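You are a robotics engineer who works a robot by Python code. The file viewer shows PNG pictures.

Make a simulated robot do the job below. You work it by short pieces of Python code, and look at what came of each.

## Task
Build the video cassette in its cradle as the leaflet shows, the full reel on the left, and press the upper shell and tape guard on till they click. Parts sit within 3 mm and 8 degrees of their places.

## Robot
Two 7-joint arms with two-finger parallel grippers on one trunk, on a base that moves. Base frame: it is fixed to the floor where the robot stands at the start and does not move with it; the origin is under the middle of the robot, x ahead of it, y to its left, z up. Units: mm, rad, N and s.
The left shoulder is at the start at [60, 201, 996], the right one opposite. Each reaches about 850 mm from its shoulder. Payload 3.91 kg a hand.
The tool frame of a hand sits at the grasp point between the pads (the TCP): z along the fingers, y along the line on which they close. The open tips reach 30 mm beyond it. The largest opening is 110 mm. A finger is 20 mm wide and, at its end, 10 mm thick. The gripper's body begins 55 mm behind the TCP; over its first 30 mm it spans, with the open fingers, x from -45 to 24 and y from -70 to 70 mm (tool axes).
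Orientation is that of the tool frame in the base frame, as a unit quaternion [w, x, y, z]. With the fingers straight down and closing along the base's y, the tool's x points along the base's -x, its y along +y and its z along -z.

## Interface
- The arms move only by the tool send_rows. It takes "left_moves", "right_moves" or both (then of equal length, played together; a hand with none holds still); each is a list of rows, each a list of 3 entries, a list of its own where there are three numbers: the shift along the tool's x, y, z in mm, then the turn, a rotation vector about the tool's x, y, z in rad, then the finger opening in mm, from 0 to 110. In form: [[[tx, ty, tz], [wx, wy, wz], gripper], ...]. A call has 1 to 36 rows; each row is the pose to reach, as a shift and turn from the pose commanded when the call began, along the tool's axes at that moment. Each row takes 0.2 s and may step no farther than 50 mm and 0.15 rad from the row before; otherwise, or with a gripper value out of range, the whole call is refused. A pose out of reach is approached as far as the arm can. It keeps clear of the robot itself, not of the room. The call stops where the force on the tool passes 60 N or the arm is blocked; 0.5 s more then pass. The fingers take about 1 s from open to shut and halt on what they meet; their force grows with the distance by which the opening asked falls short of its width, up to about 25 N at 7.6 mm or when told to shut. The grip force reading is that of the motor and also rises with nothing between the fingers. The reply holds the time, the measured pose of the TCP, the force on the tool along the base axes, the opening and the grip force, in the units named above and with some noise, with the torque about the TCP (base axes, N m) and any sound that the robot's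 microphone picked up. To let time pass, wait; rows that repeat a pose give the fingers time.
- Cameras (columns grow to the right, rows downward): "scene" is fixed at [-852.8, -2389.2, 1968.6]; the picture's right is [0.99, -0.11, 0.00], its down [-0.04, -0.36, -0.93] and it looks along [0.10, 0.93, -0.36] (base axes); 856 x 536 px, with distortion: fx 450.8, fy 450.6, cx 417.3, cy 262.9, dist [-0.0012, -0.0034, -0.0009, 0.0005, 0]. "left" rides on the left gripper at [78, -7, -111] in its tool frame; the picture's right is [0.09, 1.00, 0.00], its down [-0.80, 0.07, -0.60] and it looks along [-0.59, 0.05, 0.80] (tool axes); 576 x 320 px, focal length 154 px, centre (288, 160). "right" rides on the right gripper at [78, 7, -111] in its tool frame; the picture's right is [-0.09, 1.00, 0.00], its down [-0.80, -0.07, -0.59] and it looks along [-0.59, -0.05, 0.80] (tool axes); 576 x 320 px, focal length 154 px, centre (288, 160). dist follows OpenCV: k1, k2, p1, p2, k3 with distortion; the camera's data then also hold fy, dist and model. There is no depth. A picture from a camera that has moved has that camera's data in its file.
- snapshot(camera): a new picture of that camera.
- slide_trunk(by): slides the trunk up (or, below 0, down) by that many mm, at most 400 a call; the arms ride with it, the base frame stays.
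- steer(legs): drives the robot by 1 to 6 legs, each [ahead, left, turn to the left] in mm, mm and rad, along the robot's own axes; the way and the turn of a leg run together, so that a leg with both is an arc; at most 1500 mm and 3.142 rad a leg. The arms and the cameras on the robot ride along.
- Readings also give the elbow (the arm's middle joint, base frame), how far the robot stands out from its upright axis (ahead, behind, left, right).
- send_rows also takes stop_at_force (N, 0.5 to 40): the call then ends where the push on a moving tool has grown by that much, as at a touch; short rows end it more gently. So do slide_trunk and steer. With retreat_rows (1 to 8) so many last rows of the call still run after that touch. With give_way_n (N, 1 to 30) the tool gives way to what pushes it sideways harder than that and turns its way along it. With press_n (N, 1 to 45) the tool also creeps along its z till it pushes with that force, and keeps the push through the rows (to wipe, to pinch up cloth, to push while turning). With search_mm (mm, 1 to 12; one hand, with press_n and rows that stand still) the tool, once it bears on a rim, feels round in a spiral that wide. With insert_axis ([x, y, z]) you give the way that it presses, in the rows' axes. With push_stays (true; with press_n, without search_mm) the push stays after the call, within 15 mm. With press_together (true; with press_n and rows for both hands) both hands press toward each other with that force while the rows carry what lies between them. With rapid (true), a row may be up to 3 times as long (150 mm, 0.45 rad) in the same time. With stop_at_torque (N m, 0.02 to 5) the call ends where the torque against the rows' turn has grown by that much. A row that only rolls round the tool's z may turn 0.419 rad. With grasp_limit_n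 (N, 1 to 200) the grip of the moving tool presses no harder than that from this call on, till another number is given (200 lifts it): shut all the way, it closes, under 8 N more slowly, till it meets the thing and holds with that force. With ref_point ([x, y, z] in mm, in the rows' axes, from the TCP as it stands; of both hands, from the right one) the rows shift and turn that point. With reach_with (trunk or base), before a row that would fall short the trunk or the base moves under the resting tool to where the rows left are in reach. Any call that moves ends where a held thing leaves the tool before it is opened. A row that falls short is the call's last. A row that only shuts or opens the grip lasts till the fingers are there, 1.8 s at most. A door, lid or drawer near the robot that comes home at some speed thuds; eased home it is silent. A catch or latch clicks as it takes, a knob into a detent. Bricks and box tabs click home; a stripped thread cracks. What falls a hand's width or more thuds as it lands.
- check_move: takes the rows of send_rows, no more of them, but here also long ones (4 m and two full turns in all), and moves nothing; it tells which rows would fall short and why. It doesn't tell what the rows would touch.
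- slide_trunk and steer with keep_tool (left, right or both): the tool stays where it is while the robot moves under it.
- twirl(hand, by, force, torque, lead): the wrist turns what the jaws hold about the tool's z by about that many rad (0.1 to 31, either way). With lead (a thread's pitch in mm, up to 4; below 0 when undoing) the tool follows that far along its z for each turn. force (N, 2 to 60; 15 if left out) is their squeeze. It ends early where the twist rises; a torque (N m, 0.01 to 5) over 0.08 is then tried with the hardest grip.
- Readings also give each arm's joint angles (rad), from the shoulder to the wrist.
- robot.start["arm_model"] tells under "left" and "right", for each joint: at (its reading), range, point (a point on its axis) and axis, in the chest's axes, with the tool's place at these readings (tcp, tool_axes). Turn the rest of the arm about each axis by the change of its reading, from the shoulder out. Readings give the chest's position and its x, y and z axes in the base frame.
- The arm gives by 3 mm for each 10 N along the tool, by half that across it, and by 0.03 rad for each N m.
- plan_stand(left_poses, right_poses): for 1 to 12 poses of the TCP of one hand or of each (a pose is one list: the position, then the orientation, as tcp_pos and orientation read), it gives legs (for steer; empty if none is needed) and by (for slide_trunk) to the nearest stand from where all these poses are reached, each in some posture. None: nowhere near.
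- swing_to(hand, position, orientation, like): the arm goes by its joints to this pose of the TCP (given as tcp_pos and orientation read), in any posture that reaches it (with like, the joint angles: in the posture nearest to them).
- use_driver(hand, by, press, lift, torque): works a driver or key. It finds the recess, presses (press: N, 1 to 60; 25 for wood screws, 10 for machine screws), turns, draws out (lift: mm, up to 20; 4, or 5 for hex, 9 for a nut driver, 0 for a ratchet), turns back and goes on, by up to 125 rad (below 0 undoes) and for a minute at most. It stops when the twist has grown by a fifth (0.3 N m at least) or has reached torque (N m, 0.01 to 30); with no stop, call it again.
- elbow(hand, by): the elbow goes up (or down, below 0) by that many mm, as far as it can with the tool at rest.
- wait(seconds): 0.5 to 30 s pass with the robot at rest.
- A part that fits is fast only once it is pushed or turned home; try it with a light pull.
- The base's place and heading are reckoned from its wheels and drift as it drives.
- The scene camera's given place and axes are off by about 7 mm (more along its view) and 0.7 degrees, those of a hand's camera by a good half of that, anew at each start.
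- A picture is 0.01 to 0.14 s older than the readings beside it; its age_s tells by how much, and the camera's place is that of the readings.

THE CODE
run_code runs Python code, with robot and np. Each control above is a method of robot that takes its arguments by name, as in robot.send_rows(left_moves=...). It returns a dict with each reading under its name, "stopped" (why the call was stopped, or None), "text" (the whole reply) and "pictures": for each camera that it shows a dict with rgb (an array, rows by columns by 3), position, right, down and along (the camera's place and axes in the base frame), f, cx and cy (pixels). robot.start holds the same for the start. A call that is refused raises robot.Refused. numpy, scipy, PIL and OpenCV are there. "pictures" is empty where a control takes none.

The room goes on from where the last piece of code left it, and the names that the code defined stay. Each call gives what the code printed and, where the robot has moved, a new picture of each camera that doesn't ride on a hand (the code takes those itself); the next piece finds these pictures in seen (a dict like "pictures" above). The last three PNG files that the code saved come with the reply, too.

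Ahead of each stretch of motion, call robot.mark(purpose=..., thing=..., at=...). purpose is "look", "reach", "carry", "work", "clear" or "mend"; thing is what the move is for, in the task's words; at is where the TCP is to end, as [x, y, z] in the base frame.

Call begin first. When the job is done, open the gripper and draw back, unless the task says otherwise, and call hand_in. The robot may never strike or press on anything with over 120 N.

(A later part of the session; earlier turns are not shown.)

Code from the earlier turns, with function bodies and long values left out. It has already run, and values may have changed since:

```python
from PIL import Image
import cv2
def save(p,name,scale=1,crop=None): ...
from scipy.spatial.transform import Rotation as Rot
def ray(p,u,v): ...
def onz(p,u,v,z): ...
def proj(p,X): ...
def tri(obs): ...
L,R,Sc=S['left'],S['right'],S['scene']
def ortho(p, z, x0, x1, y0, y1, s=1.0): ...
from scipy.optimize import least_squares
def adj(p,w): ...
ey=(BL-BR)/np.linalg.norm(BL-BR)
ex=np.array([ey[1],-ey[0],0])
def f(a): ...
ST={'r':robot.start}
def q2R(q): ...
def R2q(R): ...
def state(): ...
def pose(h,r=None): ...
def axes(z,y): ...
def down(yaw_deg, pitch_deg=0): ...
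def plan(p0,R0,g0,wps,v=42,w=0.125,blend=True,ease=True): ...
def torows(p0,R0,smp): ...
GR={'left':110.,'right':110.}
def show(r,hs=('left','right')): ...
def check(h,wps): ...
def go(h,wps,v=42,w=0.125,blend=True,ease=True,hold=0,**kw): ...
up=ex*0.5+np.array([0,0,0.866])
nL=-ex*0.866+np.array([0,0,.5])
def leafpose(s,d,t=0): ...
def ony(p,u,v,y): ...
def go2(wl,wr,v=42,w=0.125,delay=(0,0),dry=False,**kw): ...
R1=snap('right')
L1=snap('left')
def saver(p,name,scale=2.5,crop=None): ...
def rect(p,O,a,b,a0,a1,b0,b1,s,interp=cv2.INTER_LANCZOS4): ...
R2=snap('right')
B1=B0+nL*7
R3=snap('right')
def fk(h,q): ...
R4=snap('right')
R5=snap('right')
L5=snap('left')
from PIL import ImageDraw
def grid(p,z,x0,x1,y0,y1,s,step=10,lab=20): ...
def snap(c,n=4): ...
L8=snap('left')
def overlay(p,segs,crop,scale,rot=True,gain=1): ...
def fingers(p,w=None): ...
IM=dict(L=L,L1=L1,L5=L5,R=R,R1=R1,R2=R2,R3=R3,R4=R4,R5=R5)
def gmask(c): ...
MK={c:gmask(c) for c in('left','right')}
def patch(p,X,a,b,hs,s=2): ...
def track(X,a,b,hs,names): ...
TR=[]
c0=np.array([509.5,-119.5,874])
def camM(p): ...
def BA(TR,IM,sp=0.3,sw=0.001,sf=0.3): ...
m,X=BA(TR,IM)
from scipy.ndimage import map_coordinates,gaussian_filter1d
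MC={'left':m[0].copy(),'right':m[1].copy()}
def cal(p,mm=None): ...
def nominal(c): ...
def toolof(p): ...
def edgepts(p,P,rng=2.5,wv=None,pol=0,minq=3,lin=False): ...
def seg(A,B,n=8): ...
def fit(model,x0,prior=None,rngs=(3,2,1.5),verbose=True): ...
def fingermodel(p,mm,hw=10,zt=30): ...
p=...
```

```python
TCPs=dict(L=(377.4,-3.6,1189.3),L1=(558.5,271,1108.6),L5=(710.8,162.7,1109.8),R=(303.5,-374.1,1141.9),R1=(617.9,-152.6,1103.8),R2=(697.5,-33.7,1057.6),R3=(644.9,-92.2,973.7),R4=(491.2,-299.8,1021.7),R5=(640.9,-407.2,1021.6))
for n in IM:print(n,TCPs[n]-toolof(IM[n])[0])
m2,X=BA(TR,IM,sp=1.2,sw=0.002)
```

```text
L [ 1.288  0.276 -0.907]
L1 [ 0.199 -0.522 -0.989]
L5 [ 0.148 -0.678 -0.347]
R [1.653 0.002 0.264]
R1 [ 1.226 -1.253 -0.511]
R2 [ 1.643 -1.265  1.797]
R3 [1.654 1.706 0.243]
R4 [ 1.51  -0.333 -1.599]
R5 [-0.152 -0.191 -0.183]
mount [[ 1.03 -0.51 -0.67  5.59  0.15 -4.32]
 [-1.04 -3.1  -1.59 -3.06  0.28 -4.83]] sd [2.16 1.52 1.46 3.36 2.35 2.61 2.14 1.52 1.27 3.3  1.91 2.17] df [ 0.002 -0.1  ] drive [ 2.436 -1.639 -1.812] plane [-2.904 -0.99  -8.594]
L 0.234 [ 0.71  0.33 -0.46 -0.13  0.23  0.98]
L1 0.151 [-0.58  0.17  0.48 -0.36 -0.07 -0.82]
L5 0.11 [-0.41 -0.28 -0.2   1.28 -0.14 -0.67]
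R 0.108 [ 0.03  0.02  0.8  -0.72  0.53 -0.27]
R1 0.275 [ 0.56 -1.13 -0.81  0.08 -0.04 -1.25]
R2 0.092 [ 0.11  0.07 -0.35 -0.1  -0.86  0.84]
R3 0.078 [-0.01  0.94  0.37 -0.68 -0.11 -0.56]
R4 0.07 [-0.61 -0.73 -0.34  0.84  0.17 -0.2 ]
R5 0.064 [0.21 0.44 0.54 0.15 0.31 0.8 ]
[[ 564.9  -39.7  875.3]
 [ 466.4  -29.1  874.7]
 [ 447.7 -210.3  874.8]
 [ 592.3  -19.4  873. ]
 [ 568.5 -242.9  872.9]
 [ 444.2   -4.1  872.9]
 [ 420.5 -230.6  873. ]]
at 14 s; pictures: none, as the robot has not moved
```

```python
MC={'left':m[0]+[1.55,1.0,1.0,0,0,0],'right':m[1]+[1.69,1.0,1.0,0,0,0]}
EST={}
def rawpose(h,r=None):
    r=r or ST['r'];return np.array(r[h+'_tcp_pos'],float),q2R(r[h+'_orientation'])
def pose(h,r=None):
    return EST[h] if h in EST else rawpose(h,r)
def fuse(h,pred=None,wp=0):
    p=robot.snapshot(camera=h)['pictures'][h];p['cam']=h
    a,Ra=rawpose(h);b,Rb=toolof(p)
    P=[a,b];Rs=[Ra,Rb];w=[1,1]
    if pred is not None:
        print('  dev tcp',(a-pred[0]).round(1),'cam',(b-pred[0]).round(1),'rot mrad',((Ra*pred[1].inv()).as_rotvec()*1e3).round(1),((Rb*pred[1].inv()).as_rotvec()*1e3).round(1))
        if wp:P.append(pred[0]);Rs.append(pred[1]);w.append(wp)
    EST[h]=(np.average(P,0,w),Rot.concatenate(Rs).mean(w))
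def campose(p,t,Rt):
    o,M=nominal(p['cam']);q=dict(p);q['position']=t+Rt.apply(o);q['right'],q['down'],q['along']=(Rt.as_matrix()@M).T;q['tcp']=(t,Rt)
    return cal(q)
def look(h,n=4):
    p=snap(h,n);return campose(p,*pose(h))
def go(h,wps,v=42,w=0.125,blend=True,ease=True,hold=0,**kw):
    p0,R0=pose(h);smp=plan(p0,R0,GR[h],wps,v,w,blend,ease);smp+= [smp[-1]]*hold
    assert len(smp)<=36,len(smp)
    r=robot.send_rows(**{h+'_moves':torows(p0,R0,smp)},**kw);ST['r']=r;GR[h]=smp[-1][2]
    free=not r['stopped'] and np.linalg.norm(r[h+'_contact_force'])<2.2 and 'press_n' not in kw and np.linalg.norm(rawpose(h)[0]-smp[-1][0])<3
    d=np.linalg.norm(smp[-1][0]-p0)+200*(R0.inv()*smp[-1][1]).magnitude()
    fuse(h,smp[-1],(1.5 if d<60 else 0.4) if free else 0)
    show(r,(h,));return r
fuse('left');fuse('right')
L9=look('left')
def frame(x,y,yaw,z=0):
    Q=Rot.from_euler('z',yaw,degrees=True);o=np.array([x,y,z],float)
    return lambda P:Q.apply(P)+o
def circ(cx,cy,r,z,a0=0,a1=360,n=24):
    a=np.radians(np.linspace(a0,a1,n));return np.c_[cx+r*np.cos(a),cy+r*np.sin(a),np.full(n,z)]
# shell frame: +x to slot side (front), y along the length
def m_sh(x):
    F=frame(x[0],x[1],x[2]);W=x[3]/2;Lh=93.5;zt=873;B=dict(wv=np.array([0,-1,1.]))
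    return [(L9,F(seg([-W,85,zt],[-W,-50,zt],14)),B),(L9,F(seg([W,85,zt],[W,15,zt],10)),B),(L9,F(seg([-45,Lh,zt],[45,Lh,zt],10)),B),(L9,F(circ(x[4],x[5],x[6],862.5)),B),(L9,F(circ(x[4],x[7],x[6],862.5)),B)]
x=fit(m_sh,[814,260,96,102,-2,45,17.5,-45],rngs=(5,3,2))
```

```text
x [810.86 264.87  96.49 100.01  -1.09  46.47  16.89 -42.4 ] sd [0.09 0.1  0.08 0.17 0.12 0.14 0.06 0.2 ] 
 res [(14, 0.05), (10, -0.02), (10, 0.03), (24, -0.01), (24, 0.05)]
at 14 s; pictures: none, as the robot has not moved
```

```python
robot.mark(purpose='reach',thing='lower shell',at=[811,265.5,892])
go('left',[([811,265.5,914],down(6.5),110)])
L10=look('left')
saver(L10,'l.png',3,(0,0,576,190))
def m_sh(x):
    F=frame(x[0],x[1],x[2],x[7]);W=x[3]/2;Lh=x[8];zt=12.5;B=dict(wv=np.array([0,-1,1.]));o=[]
    for p in(L9,L10):
        o+=[(p,F(seg([-W,85,zt],[-W,15 if p is L10 else -50,zt],14)),B),(p,F(seg([W,85,zt],[W,15,zt],10)),B),(p,F(seg([-45,Lh,zt],[45,Lh,zt],10)),B),(p,F(circ(x[4],x[5],x[6],2)),B),(p,F(circ(x[4],-x[5],x[6],2)),B)]
    return o
x=fit(m_sh,[811,265,96.5,101,-1,45,17.2,859,93],rngs=(4,3,2))
```

```text
dev tcp [ 0.1  1.3 -0.2] cam [-2.   0.6  0.9] rot mrad [1.9 2.1 0.7] [2.9 3.  1.4]
left [810.195 266.285 914.298] z [-0.002  0.002 -1.   ] yaw 6.55 F [0.4, -0.6, -0.2] T [-0.03, -0.01, -0.02] w 110.2 gf 0.0
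t 14.8 stopped None ["left joints allow a turn about the tool's z of: [2.967, -3.142]"]
x [815.2  271.13  96.34 107.24  -1.73  47.73  18.14 848.    97.8 ] sd [0.15 0.1  0.06 0.2  0.1  0.11 0.06 0.26 0.19] 
 res [(14, -0.18), (10, -0.11), (10, -0.49), (24, 0.05), (24, 0.05), (14, 0.13), (10, 0.04), (10, 0.11), (24, -0.06), (24, 0.01)]
at 15 s; pictures: scene, l.png
```

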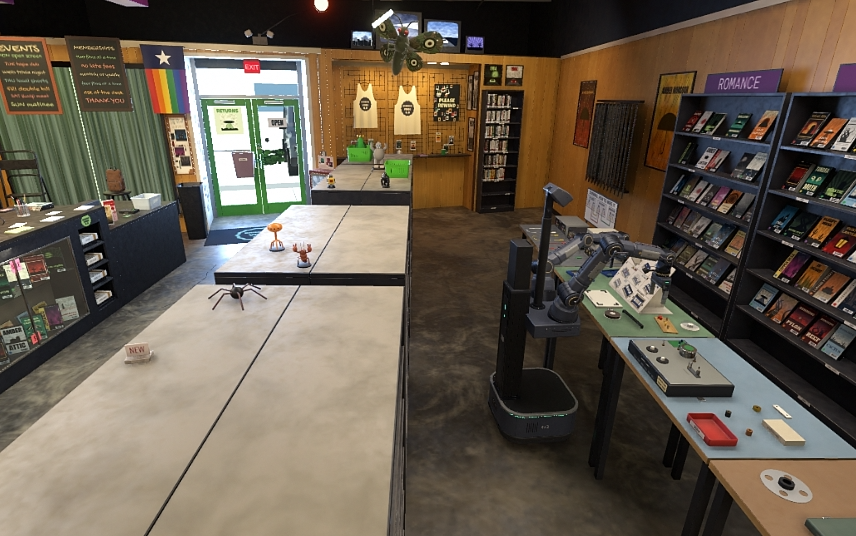

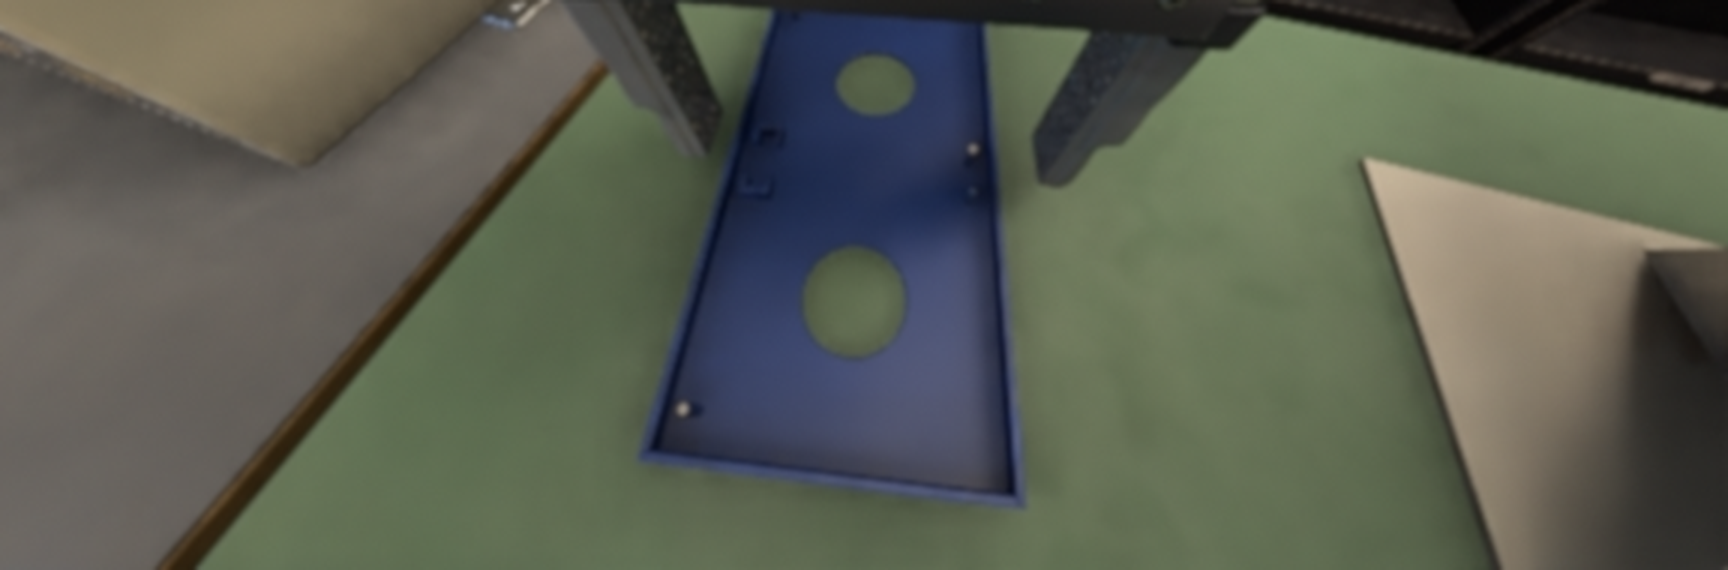

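```python
def rr(u,v,s=3,W=576,H=190):return (W-u/s,H-v/s)
print(tri([(L9,*rr(1143,116)),(L10,*rr(1364,158)),(cal(L5),*rr(971,216))]))
print(tri([(L9,*rr(256,99)),(L10,*rr(305,168)),(cal(L5),*rr(432,264))]))
L11=look('left')
def m_sh(x):
    F=frame(x[0],x[1],x[2],ZT);W=x[3]/2;Lh=x[7];zt=12.5;B=dict(wv=np.array([0,-1,1.]))
    return [(p,F(seg([-W,85,zt],[-W,-70,zt],14)),B),(p,F(seg([W,85,zt],[W,-70,zt],14)),B),(p,F(seg([-45,Lh,zt],[45,Lh,zt],10)),B),(p,F(circ(x[4],x[5],x[6],2)),B),(p,F(circ(x[4],-x[5],x[6],2)),B)]
ZT=860
for p in(L9,L10,L11):x=fit(m_sh,[811,267,96.5,101,-1,45,17.2,92],rngs=(4,3,2))
```

```text
(array([856.569,  77.744, 863.4  ]), [array([1. , 0.6]), array([-0.7,  0.4]), array([-0.3, -0.5])])
(array([772.636, 502.497, 850.406]), [array([-0.1,  0.5]), array([1.3, 2.2]), array([-0.3, -1.6])])
x [809.1  264.94  96.52 100.41  -1.14  44.57  16.94  91.71] sd [0.11 0.1  0.08 0.18 0.12 0.1  0.06 0.14] 
 res [(13, 0.01), (9, 0.02), (10, 0.04), (24, -0.01), (24, 0.06)]
x [809.38 269.91  96.32  99.25  -1.67  44.52  16.92  90.97] sd [0.08 0.07 0.05 0.13 0.1  0.08 0.05 0.1 ] 
 res [(14, 0.03), (14, -0.04), (10, -0.0), (24, 0.0), (24, 0.01)]
x [809.37 269.91  96.31  99.26  -1.64  44.5   16.91  90.92] sd [0.09 0.07 0.05 0.13 0.09 0.09 0.05 0.1 ] 
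 res [(14, -0.02), (14, 0.0), (10, -0.0), (24, -0.0), (24, 0.02)]
at 15 s; pictures: none, as the robot has not moved
```

```python
robot.mark(purpose='reach',thing='lower shell',at=[809.6,269.9,892.5])
r=go('left',[([809.6,269.9,908],down(6.3),110),([809.6,269.9,892.5],None,110)],v=6,stop_at_force=4)
L12=look('left');p=L12
x=fit(m_sh,[809.4,270,96.5,101,-1,45,17.2,92],rngs=(4,3,2))
if not r['stopped'] and abs(x[1]-pose('left')[0][1])<2.5:
    go('left',[(None,None,88)],ease=False)
    L13=look('left');p=L13
    x=fit(m_sh,x,rngs=(4,3,2))
saver(p,'l.png',3,(0,0,576,190))
```

```text
dev tcp [ 1.2 -2.8  0.8] cam [-0.1 -1.   0.1] rot mrad [1.9 2.1 6.1] [2.1 2.7 4.7]
left [810.15  267.992 892.962] z [-0.002  0.002 -1.   ] yaw 6.61 F [-0.1, 0.1, -0.7] T [0.0, -0.01, 0.0] w 110.2 gf 0.0
t 16.3 stopped None ["left joints allow a turn about the tool's z of: [2.967, -3.142]"]
x [809.46 268.31  96.37  99.1   -1.7   44.42  16.96  90.83] sd [0.1  0.08 0.06 0.14 0.09 0.1  0.04 0.11] 
 res [(12, 0.0), (12, -0.01), (10, -0.03), (24, -0.05), (24, 0.1)]
  dev tcp [ 0.9 -0.6  0.7] cam [0.4 2.4 1.5] rot mrad [ -2.1  -0.4 -11.4] [-0.   0.6 -7.5]
left [810.544 268.496 893.613] z [-0.002  0.001 -1.   ] yaw 6.3 F [0.0, -0.3, 0.1] T [-0.02, -0.01, 0.0] w 99.7 gf 24.7
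t 17.1 stopped None ["left joints allow a turn about the tool's z of: [2.967, -3.142]"]
x [810.18 268.62  96.57  99.58  -1.7   44.66  17.01  91.33] sd [0.09 0.07 0.06 0.13 0.09 0.09 0.05 0.11] 
 res [(12, 0.01), (12, -0.0), (10, 0.05), (24, -0.02), (24, 0.08)]
at 17 s; pictures: scene, l.png
```

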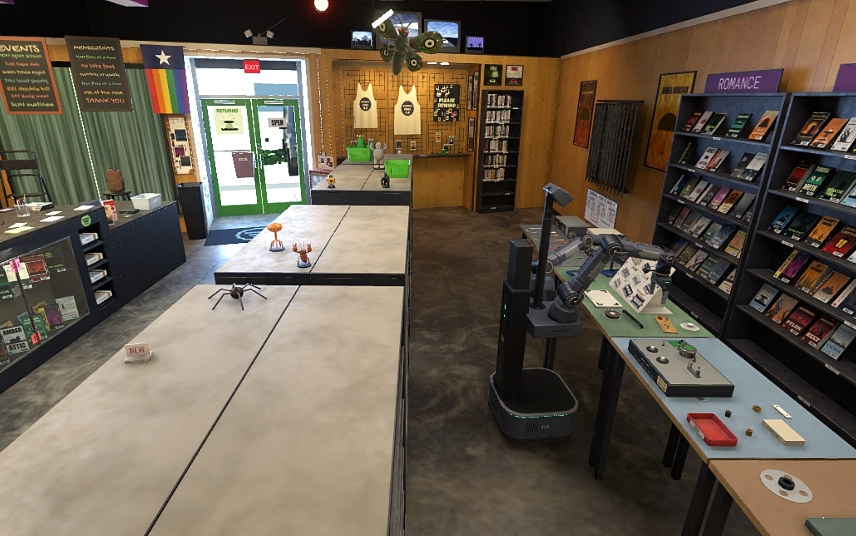

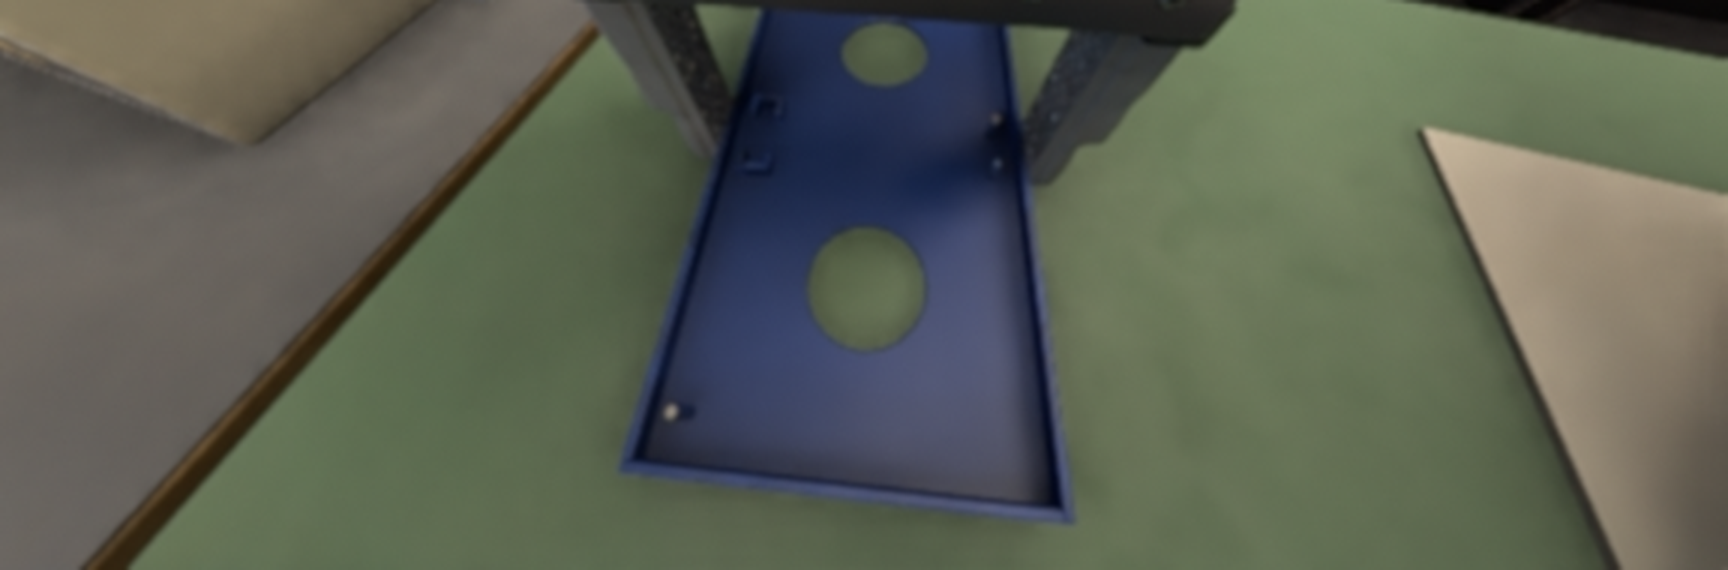

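```python
def go(h,wps,v=42,w=0.125,blend=True,ease=True,hold=0,**kw):
    p0,R0=pose(h);smp=plan(p0,R0,GR[h],wps,v,w,blend,ease);smp+= [smp[-1]]*hold
    assert len(smp)<=36,len(smp)
    r=robot.send_rows(**{h+'_moves':torows(p0,R0,smp)},**kw);ST['r']=r;GR[h]=smp[-1][2]
    free=not r['stopped'] and np.linalg.norm(r[h+'_contact_force'])<2.5 and 'press_n' not in kw and np.linalg.norm(rawpose(h)[0]-smp[-1][0])<4
    d=np.linalg.norm(smp[-1][0]-p0)+200*(R0.inv()*smp[-1][1]).magnitude()
    fuse(h,smp[-1],(6 if d<70 else 1.5) if free else 0)
    show(r,(h,));return r
wp=[([806,267,940],down(6.3),None),([620,215,975],down(-25),None),([520,20,965],down(-78),None),([507,-110,945],down(-96.2),None),([507,-122,921],down(-96.2),None)]
check('left',wp)
robot.mark(purpose='carry',thing='lower shell',at=[507,-122,905])
go('left',wp)
L14=look('left');saver(L14,'l.png',3,(0,0,576,190))
grid(L14,872,400,620,-260,20,5).save('a.png')
```

```text
19 every row is in reach
  dev tcp [-1.2  2.2  0.5] cam [-2.   2.9  0.8] rot mrad [ 2.7 -3.   0.7] [ 0.4 -2.8 -0.4]
left [ 506.094 -120.554  921.362] z [ 0.002  0.001 -1.   ] yaw -96.2 F [0.1, 0.0, -0.4] T [-0.02, -0.01, 0.03] w 99.7 gf 24.7
t 21.9 stopped None ["left joints allow a turn about the tool's z of: [2.967, -4.887]"]
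at 22 s; pictures: scene, l.png, a.png
```

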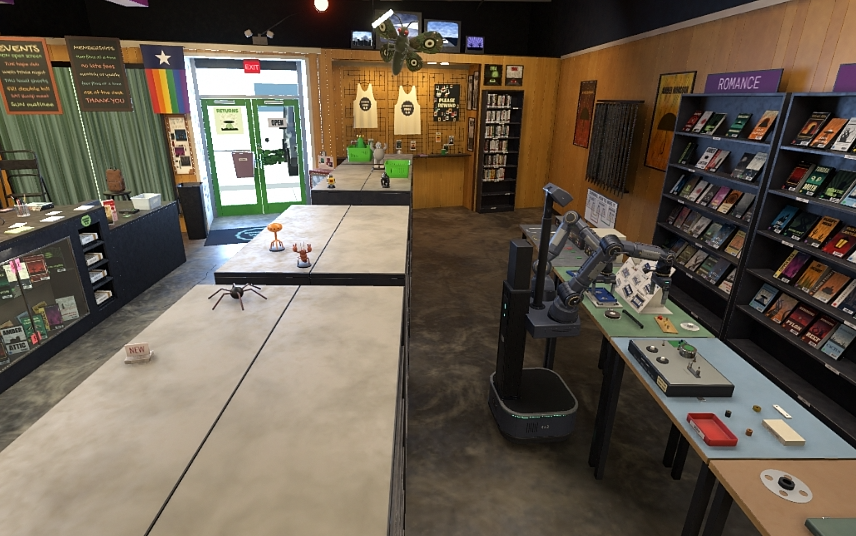

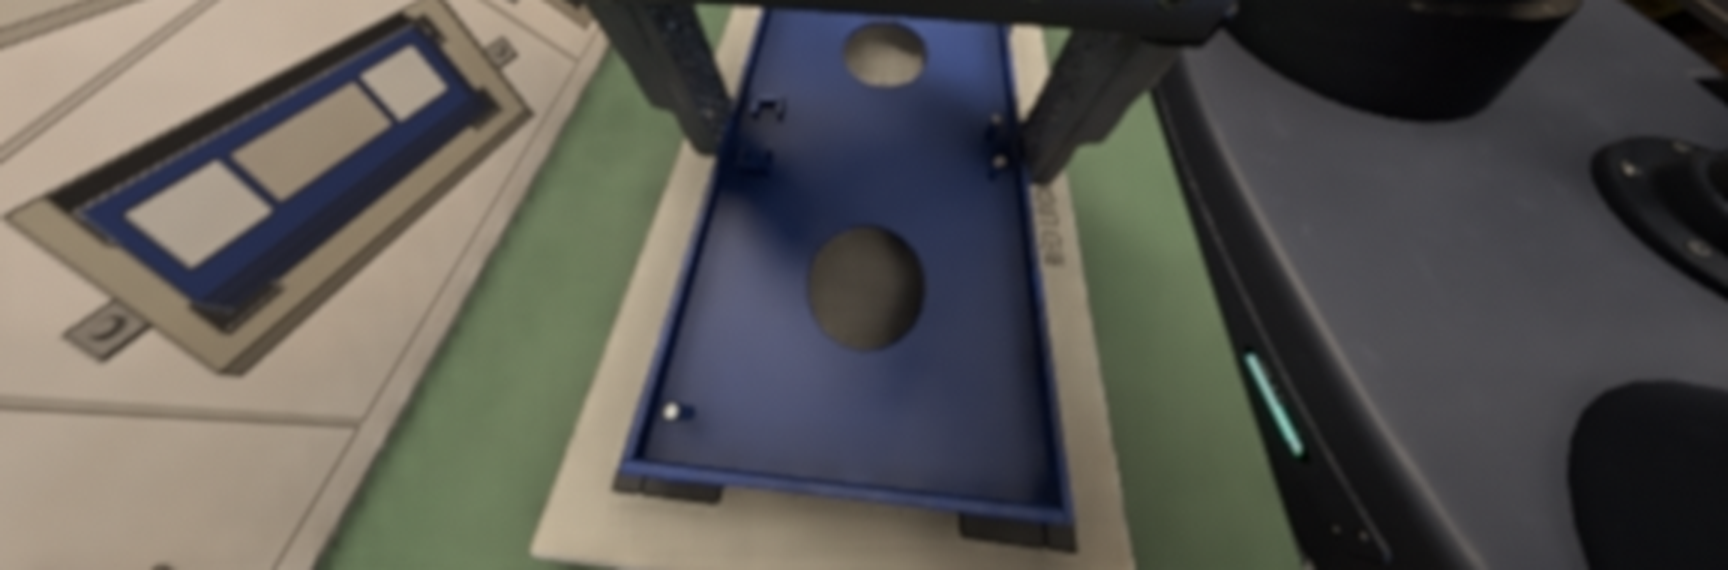

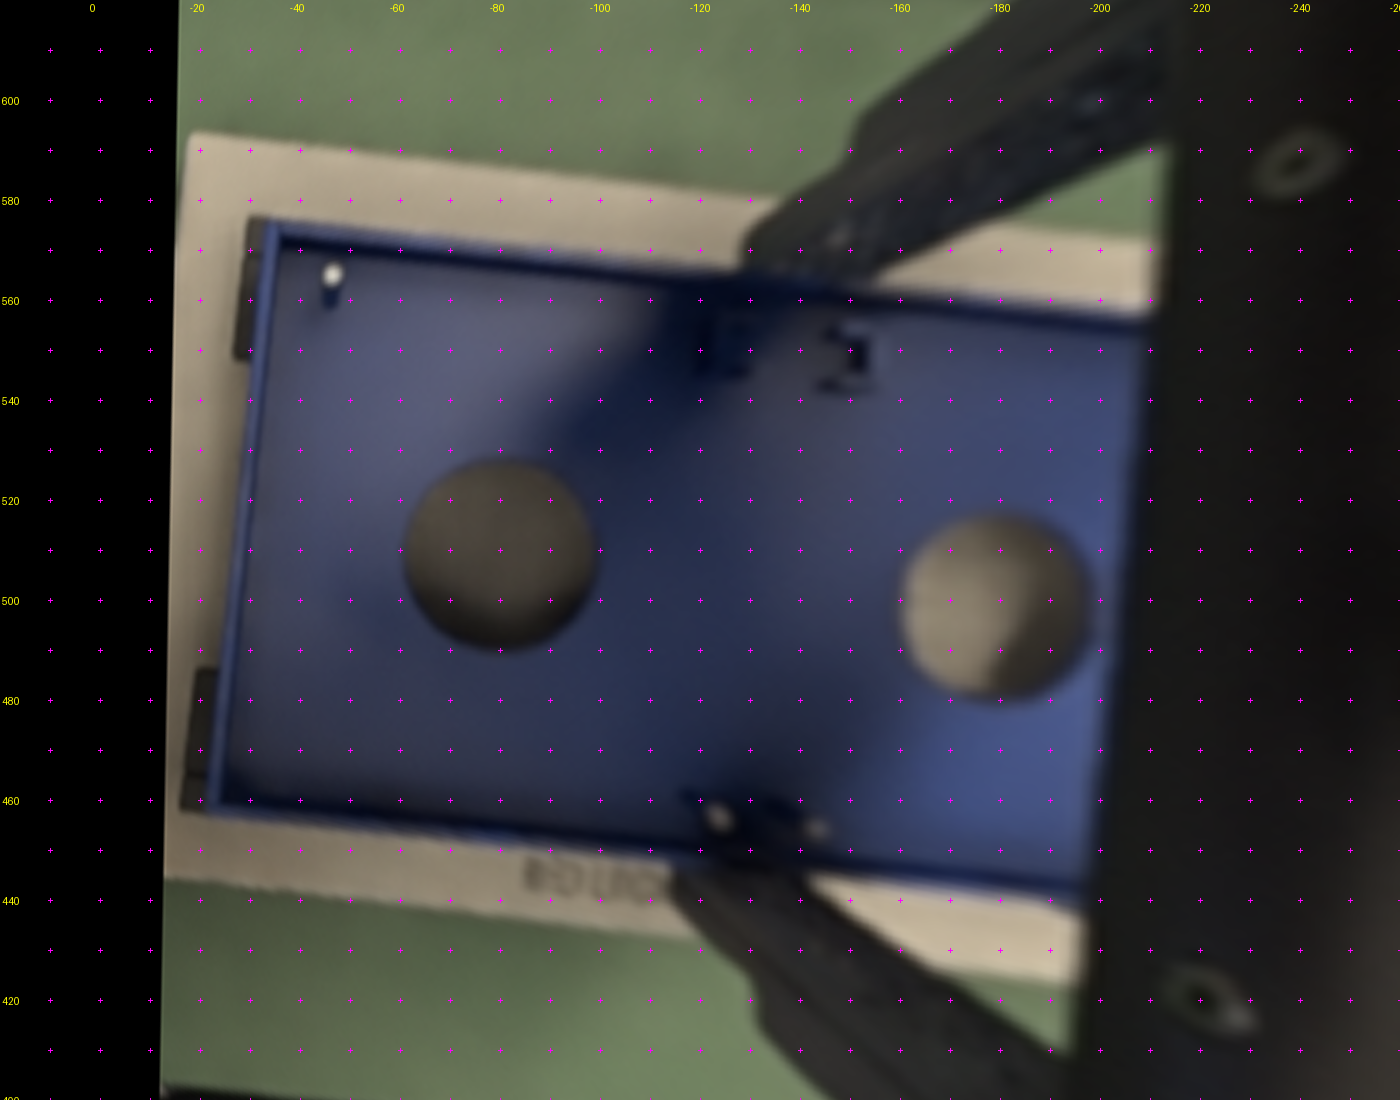

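```python
R4c=cal(R4);Rc=cal(R)
def m_cr_full(x):
    F=frame(x[0],x[1],x[2],872);a,b,oa,ob,th,h,ln=x[3:10];p=R4c;o=[]
    o+=[(p,F(seg([a,100,0],[a,-40,0],12))),(p,F(seg([-a,100,0],[-a,-100,0],12))),(p,F(seg([-65,b,0],[-20,b,0],6))),(p,F(seg([20,b,0],[65,b,0],6))),(p,F(seg([-65,-b,0],[-20,-b,0],6))),(p,F(seg([20,-b,0],[65,-b,0],6)))]
    for sx,sy in((1,1),(-1,1),(-1,-1)):
        # faces toward +y / +x are seen by their top edge, the others by their foot
        for yy,top in((sy*ob,sy>0),(sy*(ob-th),sy<0)):
            o.append((p,F(seg([sx*(oa-12),yy,h*top],[sx*(oa-24),yy,h*top],5))))
        for xx,top in((sx*oa,sx>0),(sx*(oa-th),sx<0)):
            o.append((p,F(seg([xx,sy*(ob-12),h*top],[xx,sy*(ob-24),h*top],5))))
    return o
xc=fit(m_cr_full,[507,-122,-6.2,75,115,58.5,100.5,6.5,4,28],prior=np.array([9,9,9,9,9,9,9,2,2,1]),rngs=(3,1.5,1.2))
def m_cr(x):
    F=frame(x[0],x[1],x[2],x[3]);a,b,oa,ob,th,h,ln=xc[3:10];p=L14
    return [(p,F(seg([a,105,0],[a,0,0],12))),(p,F(seg([-a,100,0],[-a,0,0],12))),(p,F(seg([a,-58,0],[a,-76,0],4))),(p,F(seg([-a,-58,0],[-a,-76,0],4))),(p,F(seg([56,b,0],[70,b,0],4)))]+[(p,F(seg([s*34,ob,h],[s*54,ob,h],6))) for s in(1,-1)]
xl=fit(m_cr,[507,-122,-6.2,872],rngs=(4,2,1.5))
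def m_held(x):
    F=frame(x[0],x[1],x[2],x[3]);W=102/2;Lh=92.6;B=dict(wv=np.array([0,-1,1.]));p=L14
    return [(p,F(seg([-W,75,0],[-W,20,0],10)),B),(p,F(seg([W,75,0],[W,20,0],10)),B),(p,F(seg([-W,-30,0],[-W,-60,0],6)),B),(p,F(seg([W,-30,0],[W,-60,0],6)),B),(p,F(seg([-45,Lh,0],[45,Lh,0],10)),B)]
xs=fit(m_held,[506,-121,-6,898],rngs=(3,2,1.5))
```

```text
x [ 506.23 -119.21   -6.47   74.52  114.47   57.28   99.84    5.54    5.42   28.  ] sd [0.1  0.1  0.05 0.11 0.1  0.28 0.23 0.3  0.3  1.  ] 
 res [(12, 0.12), (12, 0.05), (6, -0.03), (6, 0.01), (6, -0.02), (6, -0.05), (5, -0.02), (5, -0.09), (5, -0.11), (5, -0.3), (5, 0.03), (5, -0.07), None, (4, -0.02), (5, -0.06), (4, 1.02), None, (5, 0.24)]
x [ 506.74 -122.42   -6.64  871.62] sd [0.07 0.05 0.05 0.12] 
 res [(12, -0.03), (12, 0.01), (4, 0.16), (4, -0.08), (3, -0.5), (6, 0.04), (6, 0.02)]
x [ 506.18 -121.09   -6.02  895.93] sd [0.07 0.07 0.07 0.14] 
 res [(10, 0.03), (10, -0.04), (6, -0.1), (6, 0.08), (10, 0.02)]
at 22 s; pictures: none, as the robot has not moved
```

```python
t,R_=pose('left');tg=t+[0.5,-0.5,0]
r=go('left',[([tg[0],tg[1],916],down(-96.7),None),([tg[0],tg[1],903],None,None)],v=3,stop_at_force=4)
L15=look('left');saver(L15,'l.png',3,(0,0,576,190))
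L14_=L14;L14=L15
fit(m_cr,xl);fit(m_held,[506.7,-121.5,-6.5,pose('left')[0][2]-25.5]);L14=L14_
```

```text
dev tcp [0.3 1.3 8.6] cam [ 0.5 -0.5  8.9] rot mrad [ 1.2 -4.3 -0.6] [ 0.7 -3.4  0.7]
left [ 507.001 -120.693  911.768] z [ 0.004  0.001 -1.   ] yaw -96.7 F [0.3, -0.1, 0.1] T [0.02, 0.0, -0.04] w 99.7 gf 25.1
t 23.5 stopped stopped in row 5 (left hand): the force on the tool changed by as much as was asked; the commanded pose now lies on the row's line, as far along as the tool got ["left joints allow a turn about the tool's z of: [2.967, -4.887]", "stopped in row 5 (left hand): the force on the tool changed by as much as was asked; the commanded pose now lies on the row's line, as far along as the tool got"]
x [ 506.45 -122.3    -6.6   871.66] sd [0.08 0.05 0.05 0.12] 
 res [(12, -0.02), (12, 0.01), (4, 0.22), (3, -0.41), (1, -1.05), (6, 0.04), (6, 0.05)]
x [ 507.16 -121.22   -6.46  886.46] sd [0.07 0.12 0.09 0.17] 
 res [(10, -0.06), (10, 0.03), (5, 0.01), (6, -0.05), (10, -0.01)]
at 23 s; pictures: scene, l.png
```

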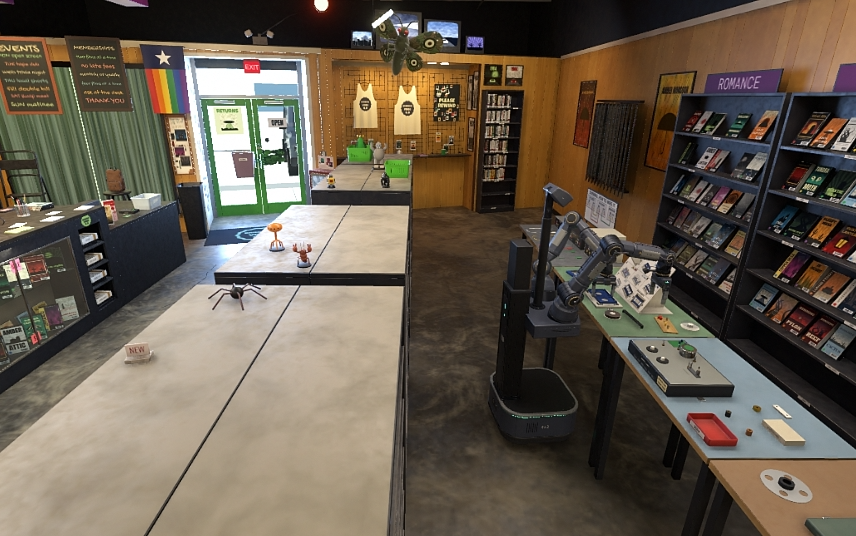

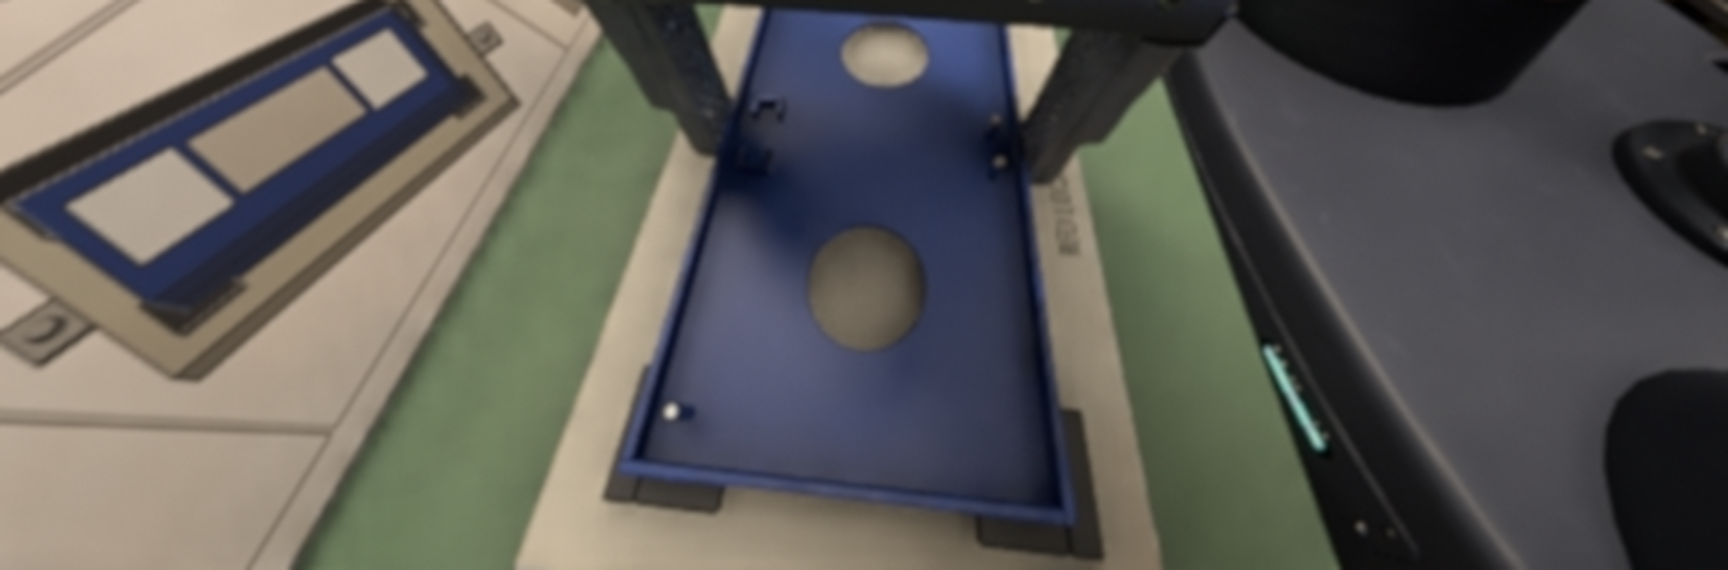

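```python
def m_br(x):
    F=frame(x[0],x[1],-6.55,877);oa=x[2];ob=100;p=L15
    return [(p,F(seg([s*oa,78,0],[s*oa,97,0],8))) for s in(1,-1)]+[(p,F(seg([s*34,ob,0],[s*54,ob,0],6))) for s in(1,-1)]+[(p,F(seg([s*x[3],96.5,-5],[s*x[3],98.5,-5],3))) for s in(1,-1)]
xb=fit(m_br,[506.5,-122.3,57.5,30],rngs=(2,1.5,1.2))
e1=np.array([np.cos(np.radians(-6.55)),np.sin(np.radians(-6.55)),0]);e2=np.array([-e1[1],e1[0],0]);ez=np.array([0,0,1.])
def cgrid(p,O,a0,a1,b0,b1,s,gain=1.5,step=5,lab=10,E=None):
    """view with up=e1 (a), left=e2 (b)"""
    E1,E2=E or (e1,e2)
    im=Image.fromarray(np.clip(rect(p,np.array(O,float),-E2,E1,-b1,-b0,a0,a1,s,cv2.INTER_CUBIC)*float(gain),0,255).astype(np.uint8));d=ImageDraw.Draw(im)
    for x in np.arange(np.ceil(a0/step)*step,a1,step):
        for y in np.arange(np.ceil(b0/step)*step,b1,step):
            u,v=(b1-y)*s,(a1-x)*s;d.line([u-1,v,u+1,v],fill=(255,0,255));d.line([u,v-1,u,v+1],fill=(255,0,255))
    for x in np.arange(np.ceil(a0/lab)*lab,a1,lab):d.text((2,(a1-x)*s-5),str(int(x)),fill=(255,255,0))
    for y in np.arange(np.ceil(b0/lab)*lab,b1,lab):d.text(((b1-y)*s-6,2),str(int(y)),fill=(255,255,0))
    return np.array(im)
Image.fromarray(np.hstack([cgrid(L15,[xb[0],xb[1],877],-65,65,60,110,8,2.2),cgrid(L15,[xb[0],xb[1],886.5],-65,65,60,110,8,2.2),cgrid(R4c,[xc[0],xc[1],877],-65,65,60,110,8,1.2),cgrid(R4c,[xc[0],xc[1],877],-65,65,-110,-60,8,1.2)])).save('a.png')
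```

```text
x [  81851.23 -135528.97  -96185.91  -96343.98] sd [0. 0. 0. 0.] 
 res [None, None, None, None, None, None]
at 23 s; pictures: a.png
```

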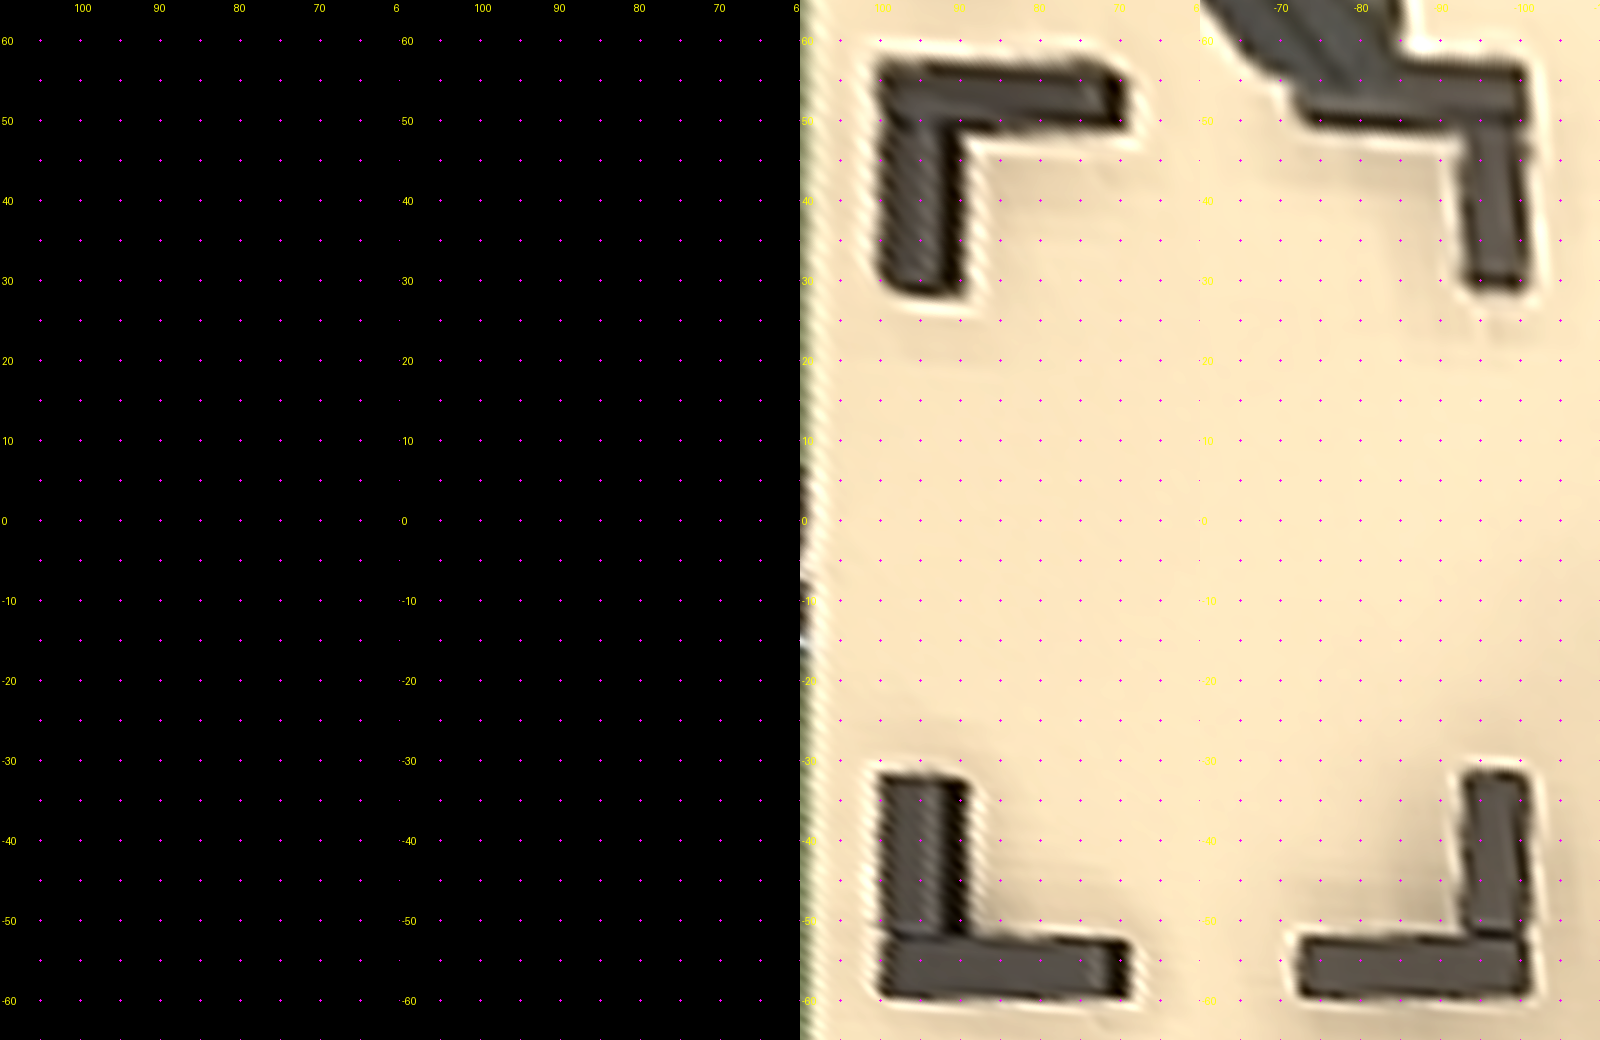

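```python
def m_br(x):
    F=frame(x[0],x[1],-6.55,876.3);oa=x[2];ob=100.6;p=L15
    return [(p,F(seg([s*oa,84,0],[s*oa,98,0],8))) for s in(1,-1)]+[(p,F(seg([s*34,ob,0],[s*54,ob,0],6))) for s in(1,-1)]
xb=fit(m_br,[505.5,-122.8,58.7],prior=np.ones(3)*3,rngs=(2,1.5,1.2))
def m_held(x):
    F=frame(x[0],x[1],x[2],x[3]);W=100/2;Lh=91.7;B=dict(wv=np.array([0,-1,1.]))
    return [(p,F(seg([-W,75,0],[-W,20,0],10)),B),(p,F(seg([W,75,0],[W,20,0],10)),B),(p,F(seg([-W,-30,0],[-W,-60,0],6)),B),(p,F(seg([W,-30,0],[W,-60,0],6)),B),(p,F(seg([-45,Lh,0],[45,Lh,0],10)),B)]
p=L15;xs=fit(m_held,[506.7,-121.5,-6.5,889])
Image.fromarray(np.hstack([cgrid(L15,[xb[0],xb[1],876.3],-65,65,60,110,8,2.2),cgrid(L15,[xb[0],xb[1],xs[3]],-65,65,60,110,8,2.2)])).save('a.png')
print((xs[:2]-xb[:2])@np.c_[e1[:2],e2[:2]])
```

```text
x [ 505.3  -122.83   58.54] sd [0.05 0.05 0.05] 
 res [(8, -0.01), (8, 0.0), (6, -0.02), (6, -0.03)]
x [ 507.17 -120.6    -6.44  889.21] sd [0.07 0.08 0.07 0.16] 
 res [(10, -0.04), (10, 0.01), (5, 0.03), (5, -0.06), (10, -0.01)]
[1.609 2.435]
at 23 s; pictures: a.png
```

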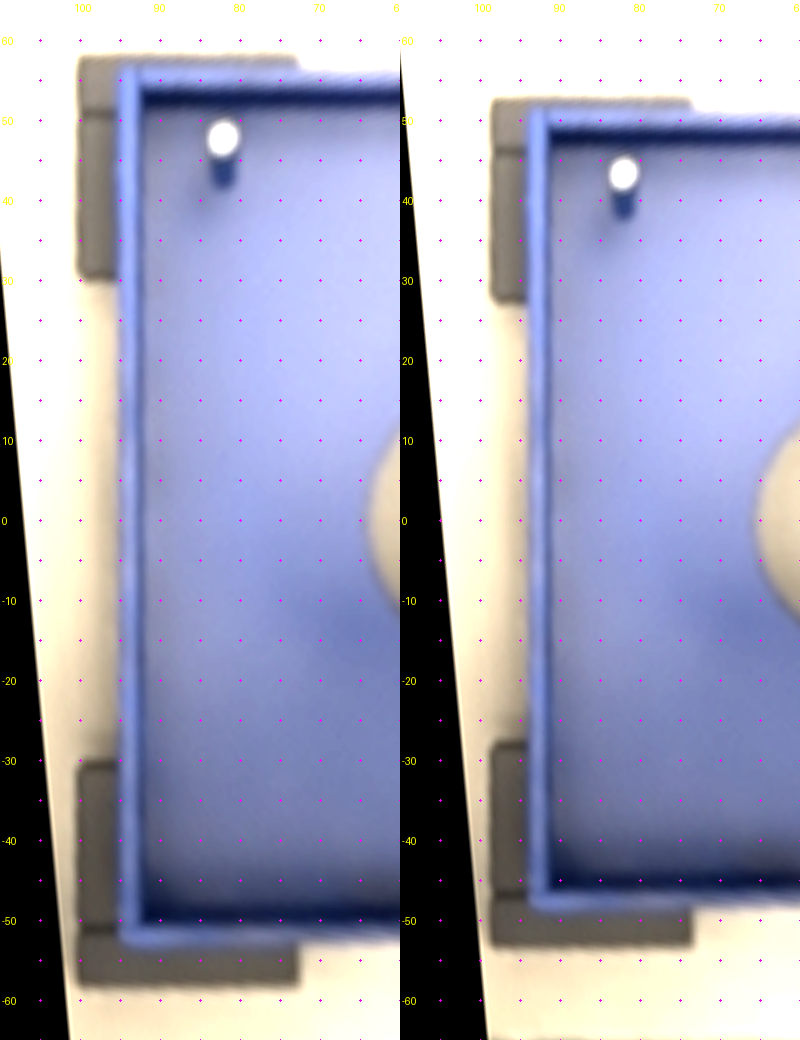

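```python
t,R_=pose('left');tg=t-1.5*e1-2.3*e2;R2_=Rot.from_euler('z',-0.1,degrees=True)*R_
r=go('left',[(tg+[0,0,.5],R2_,None),(tg+[0,0,-7],None,None)],v=2,stop_at_force=5)
L15=look('left');p=L15;saver(L15,'l.png',3,(0,0,576,190))
xb=fit(m_br,[505.5,-122.8,58.7],prior=np.ones(3)*3,rngs=(2,1.5,1.2));xs=fit(m_held,[505.3,-122.8,-6.5,pose('left')[0][2]-22.6])
```

```text
dev tcp [ 0.5 -1.9  6.5] cam [-0.5 -0.6  6.3] rot mrad [-5.3  2.7 -0.2] [-2.9  4.   2.3]
left [ 505.2   -124.045  911.179] z [ 0.001 -0.003 -1.   ] yaw -96.74 F [-0.7, 0.9, -0.3] T [-0.06, 0.01, 0.02] w 99.7 gf 24.7
t 25.1 stopped stopped in row 6 (left hand): the force on the tool changed by as much as was asked; the commanded pose now lies on the row's line, as far along as the tool got ["left joints allow a turn about the tool's z of: [2.967, -4.887]", "stopped in row 6 (left hand): the force on the tool changed by as much as was asked; the commanded pose now lies on the row's line, as far along as the tool got"]
x [ 505.13 -123.01   58.65] sd [0.05 0.06 0.05] 
 res [(8, -0.01), (8, -0.01), (6, 0.07), (2, 0.48)]
x [ 505.26 -124.13   -6.49  888.33] sd [0.08 0.08 0.09 0.16] 
 res [(10, 0.05), (10, -0.0), (5, -0.15), (5, 0.1), (10, 0.02)]
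at 25 s; pictures: scene, l.png
```

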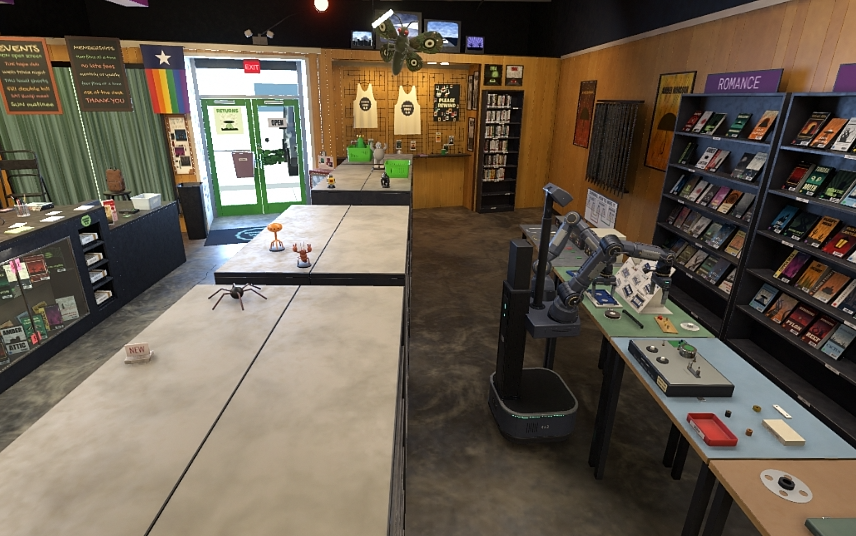

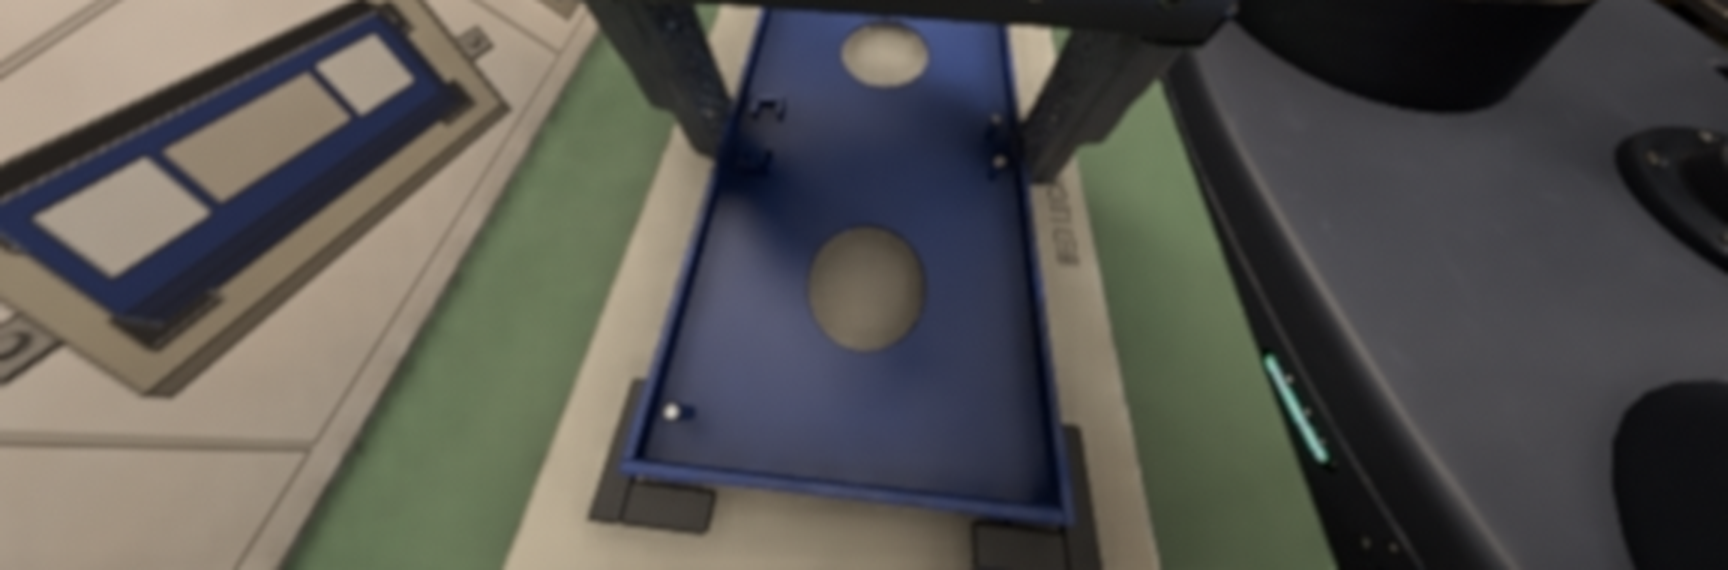

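```python
t,R_=pose('left');tg=t+1.0*e2
r=go('left',[(tg+[0,0,.5],None,None),(tg+[0,0,-7],None,None)],v=2,stop_at_force=5)
L15=look('left');p=L15;saver(L15,'l.png',3,(0,0,576,190))
xb=fit(m_br,[505.5,-122.8,58.7],prior=np.ones(3)*3,rngs=(2,1.5,1.2));xs=fit(m_held,[505.3,-122.8,-6.5,pose('left')[0][2]-22.6])
```

```text
dev tcp [0.1 0.7 3.6] cam [-0.2  1.8  3.9] rot mrad [10.1 -1.3  1.6] [ 9.5 -0.9  1. ]
left [ 505.275 -121.828  907.95 ] z [ 0.002  0.007 -1.   ] yaw -96.66 F [1.0, 0.7, -0.9] T [0.02, 0.02, 0.0] w 99.7 gf 25.0
t 27.0 stopped stopped in row 6 (left hand): the force on the tool changed by as much as was asked; the commanded pose now lies on the row's line, as far along as the tool got ["left joints allow a turn about the tool's z of: [2.967, -4.887]", "stopped in row 6 (left hand): the force on the tool changed by as much as was asked; the commanded pose now lies on the row's line, as far along as the tool got"]
x [ 504.89 -122.07   58.96] sd [0.05 0.06 0.05] 
 res [(8, -0.0), (8, 0.01), (6, -0.04), (4, -0.4)]
x [ 505.38 -121.65   -6.43  885.41] sd [0.07 0.06 0.07 0.16] 
 res [(10, -0.05), (10, 0.04), (5, 0.08), (5, -0.04), (10, 0.0)]
at 27 s; pictures: scene, l.png
```

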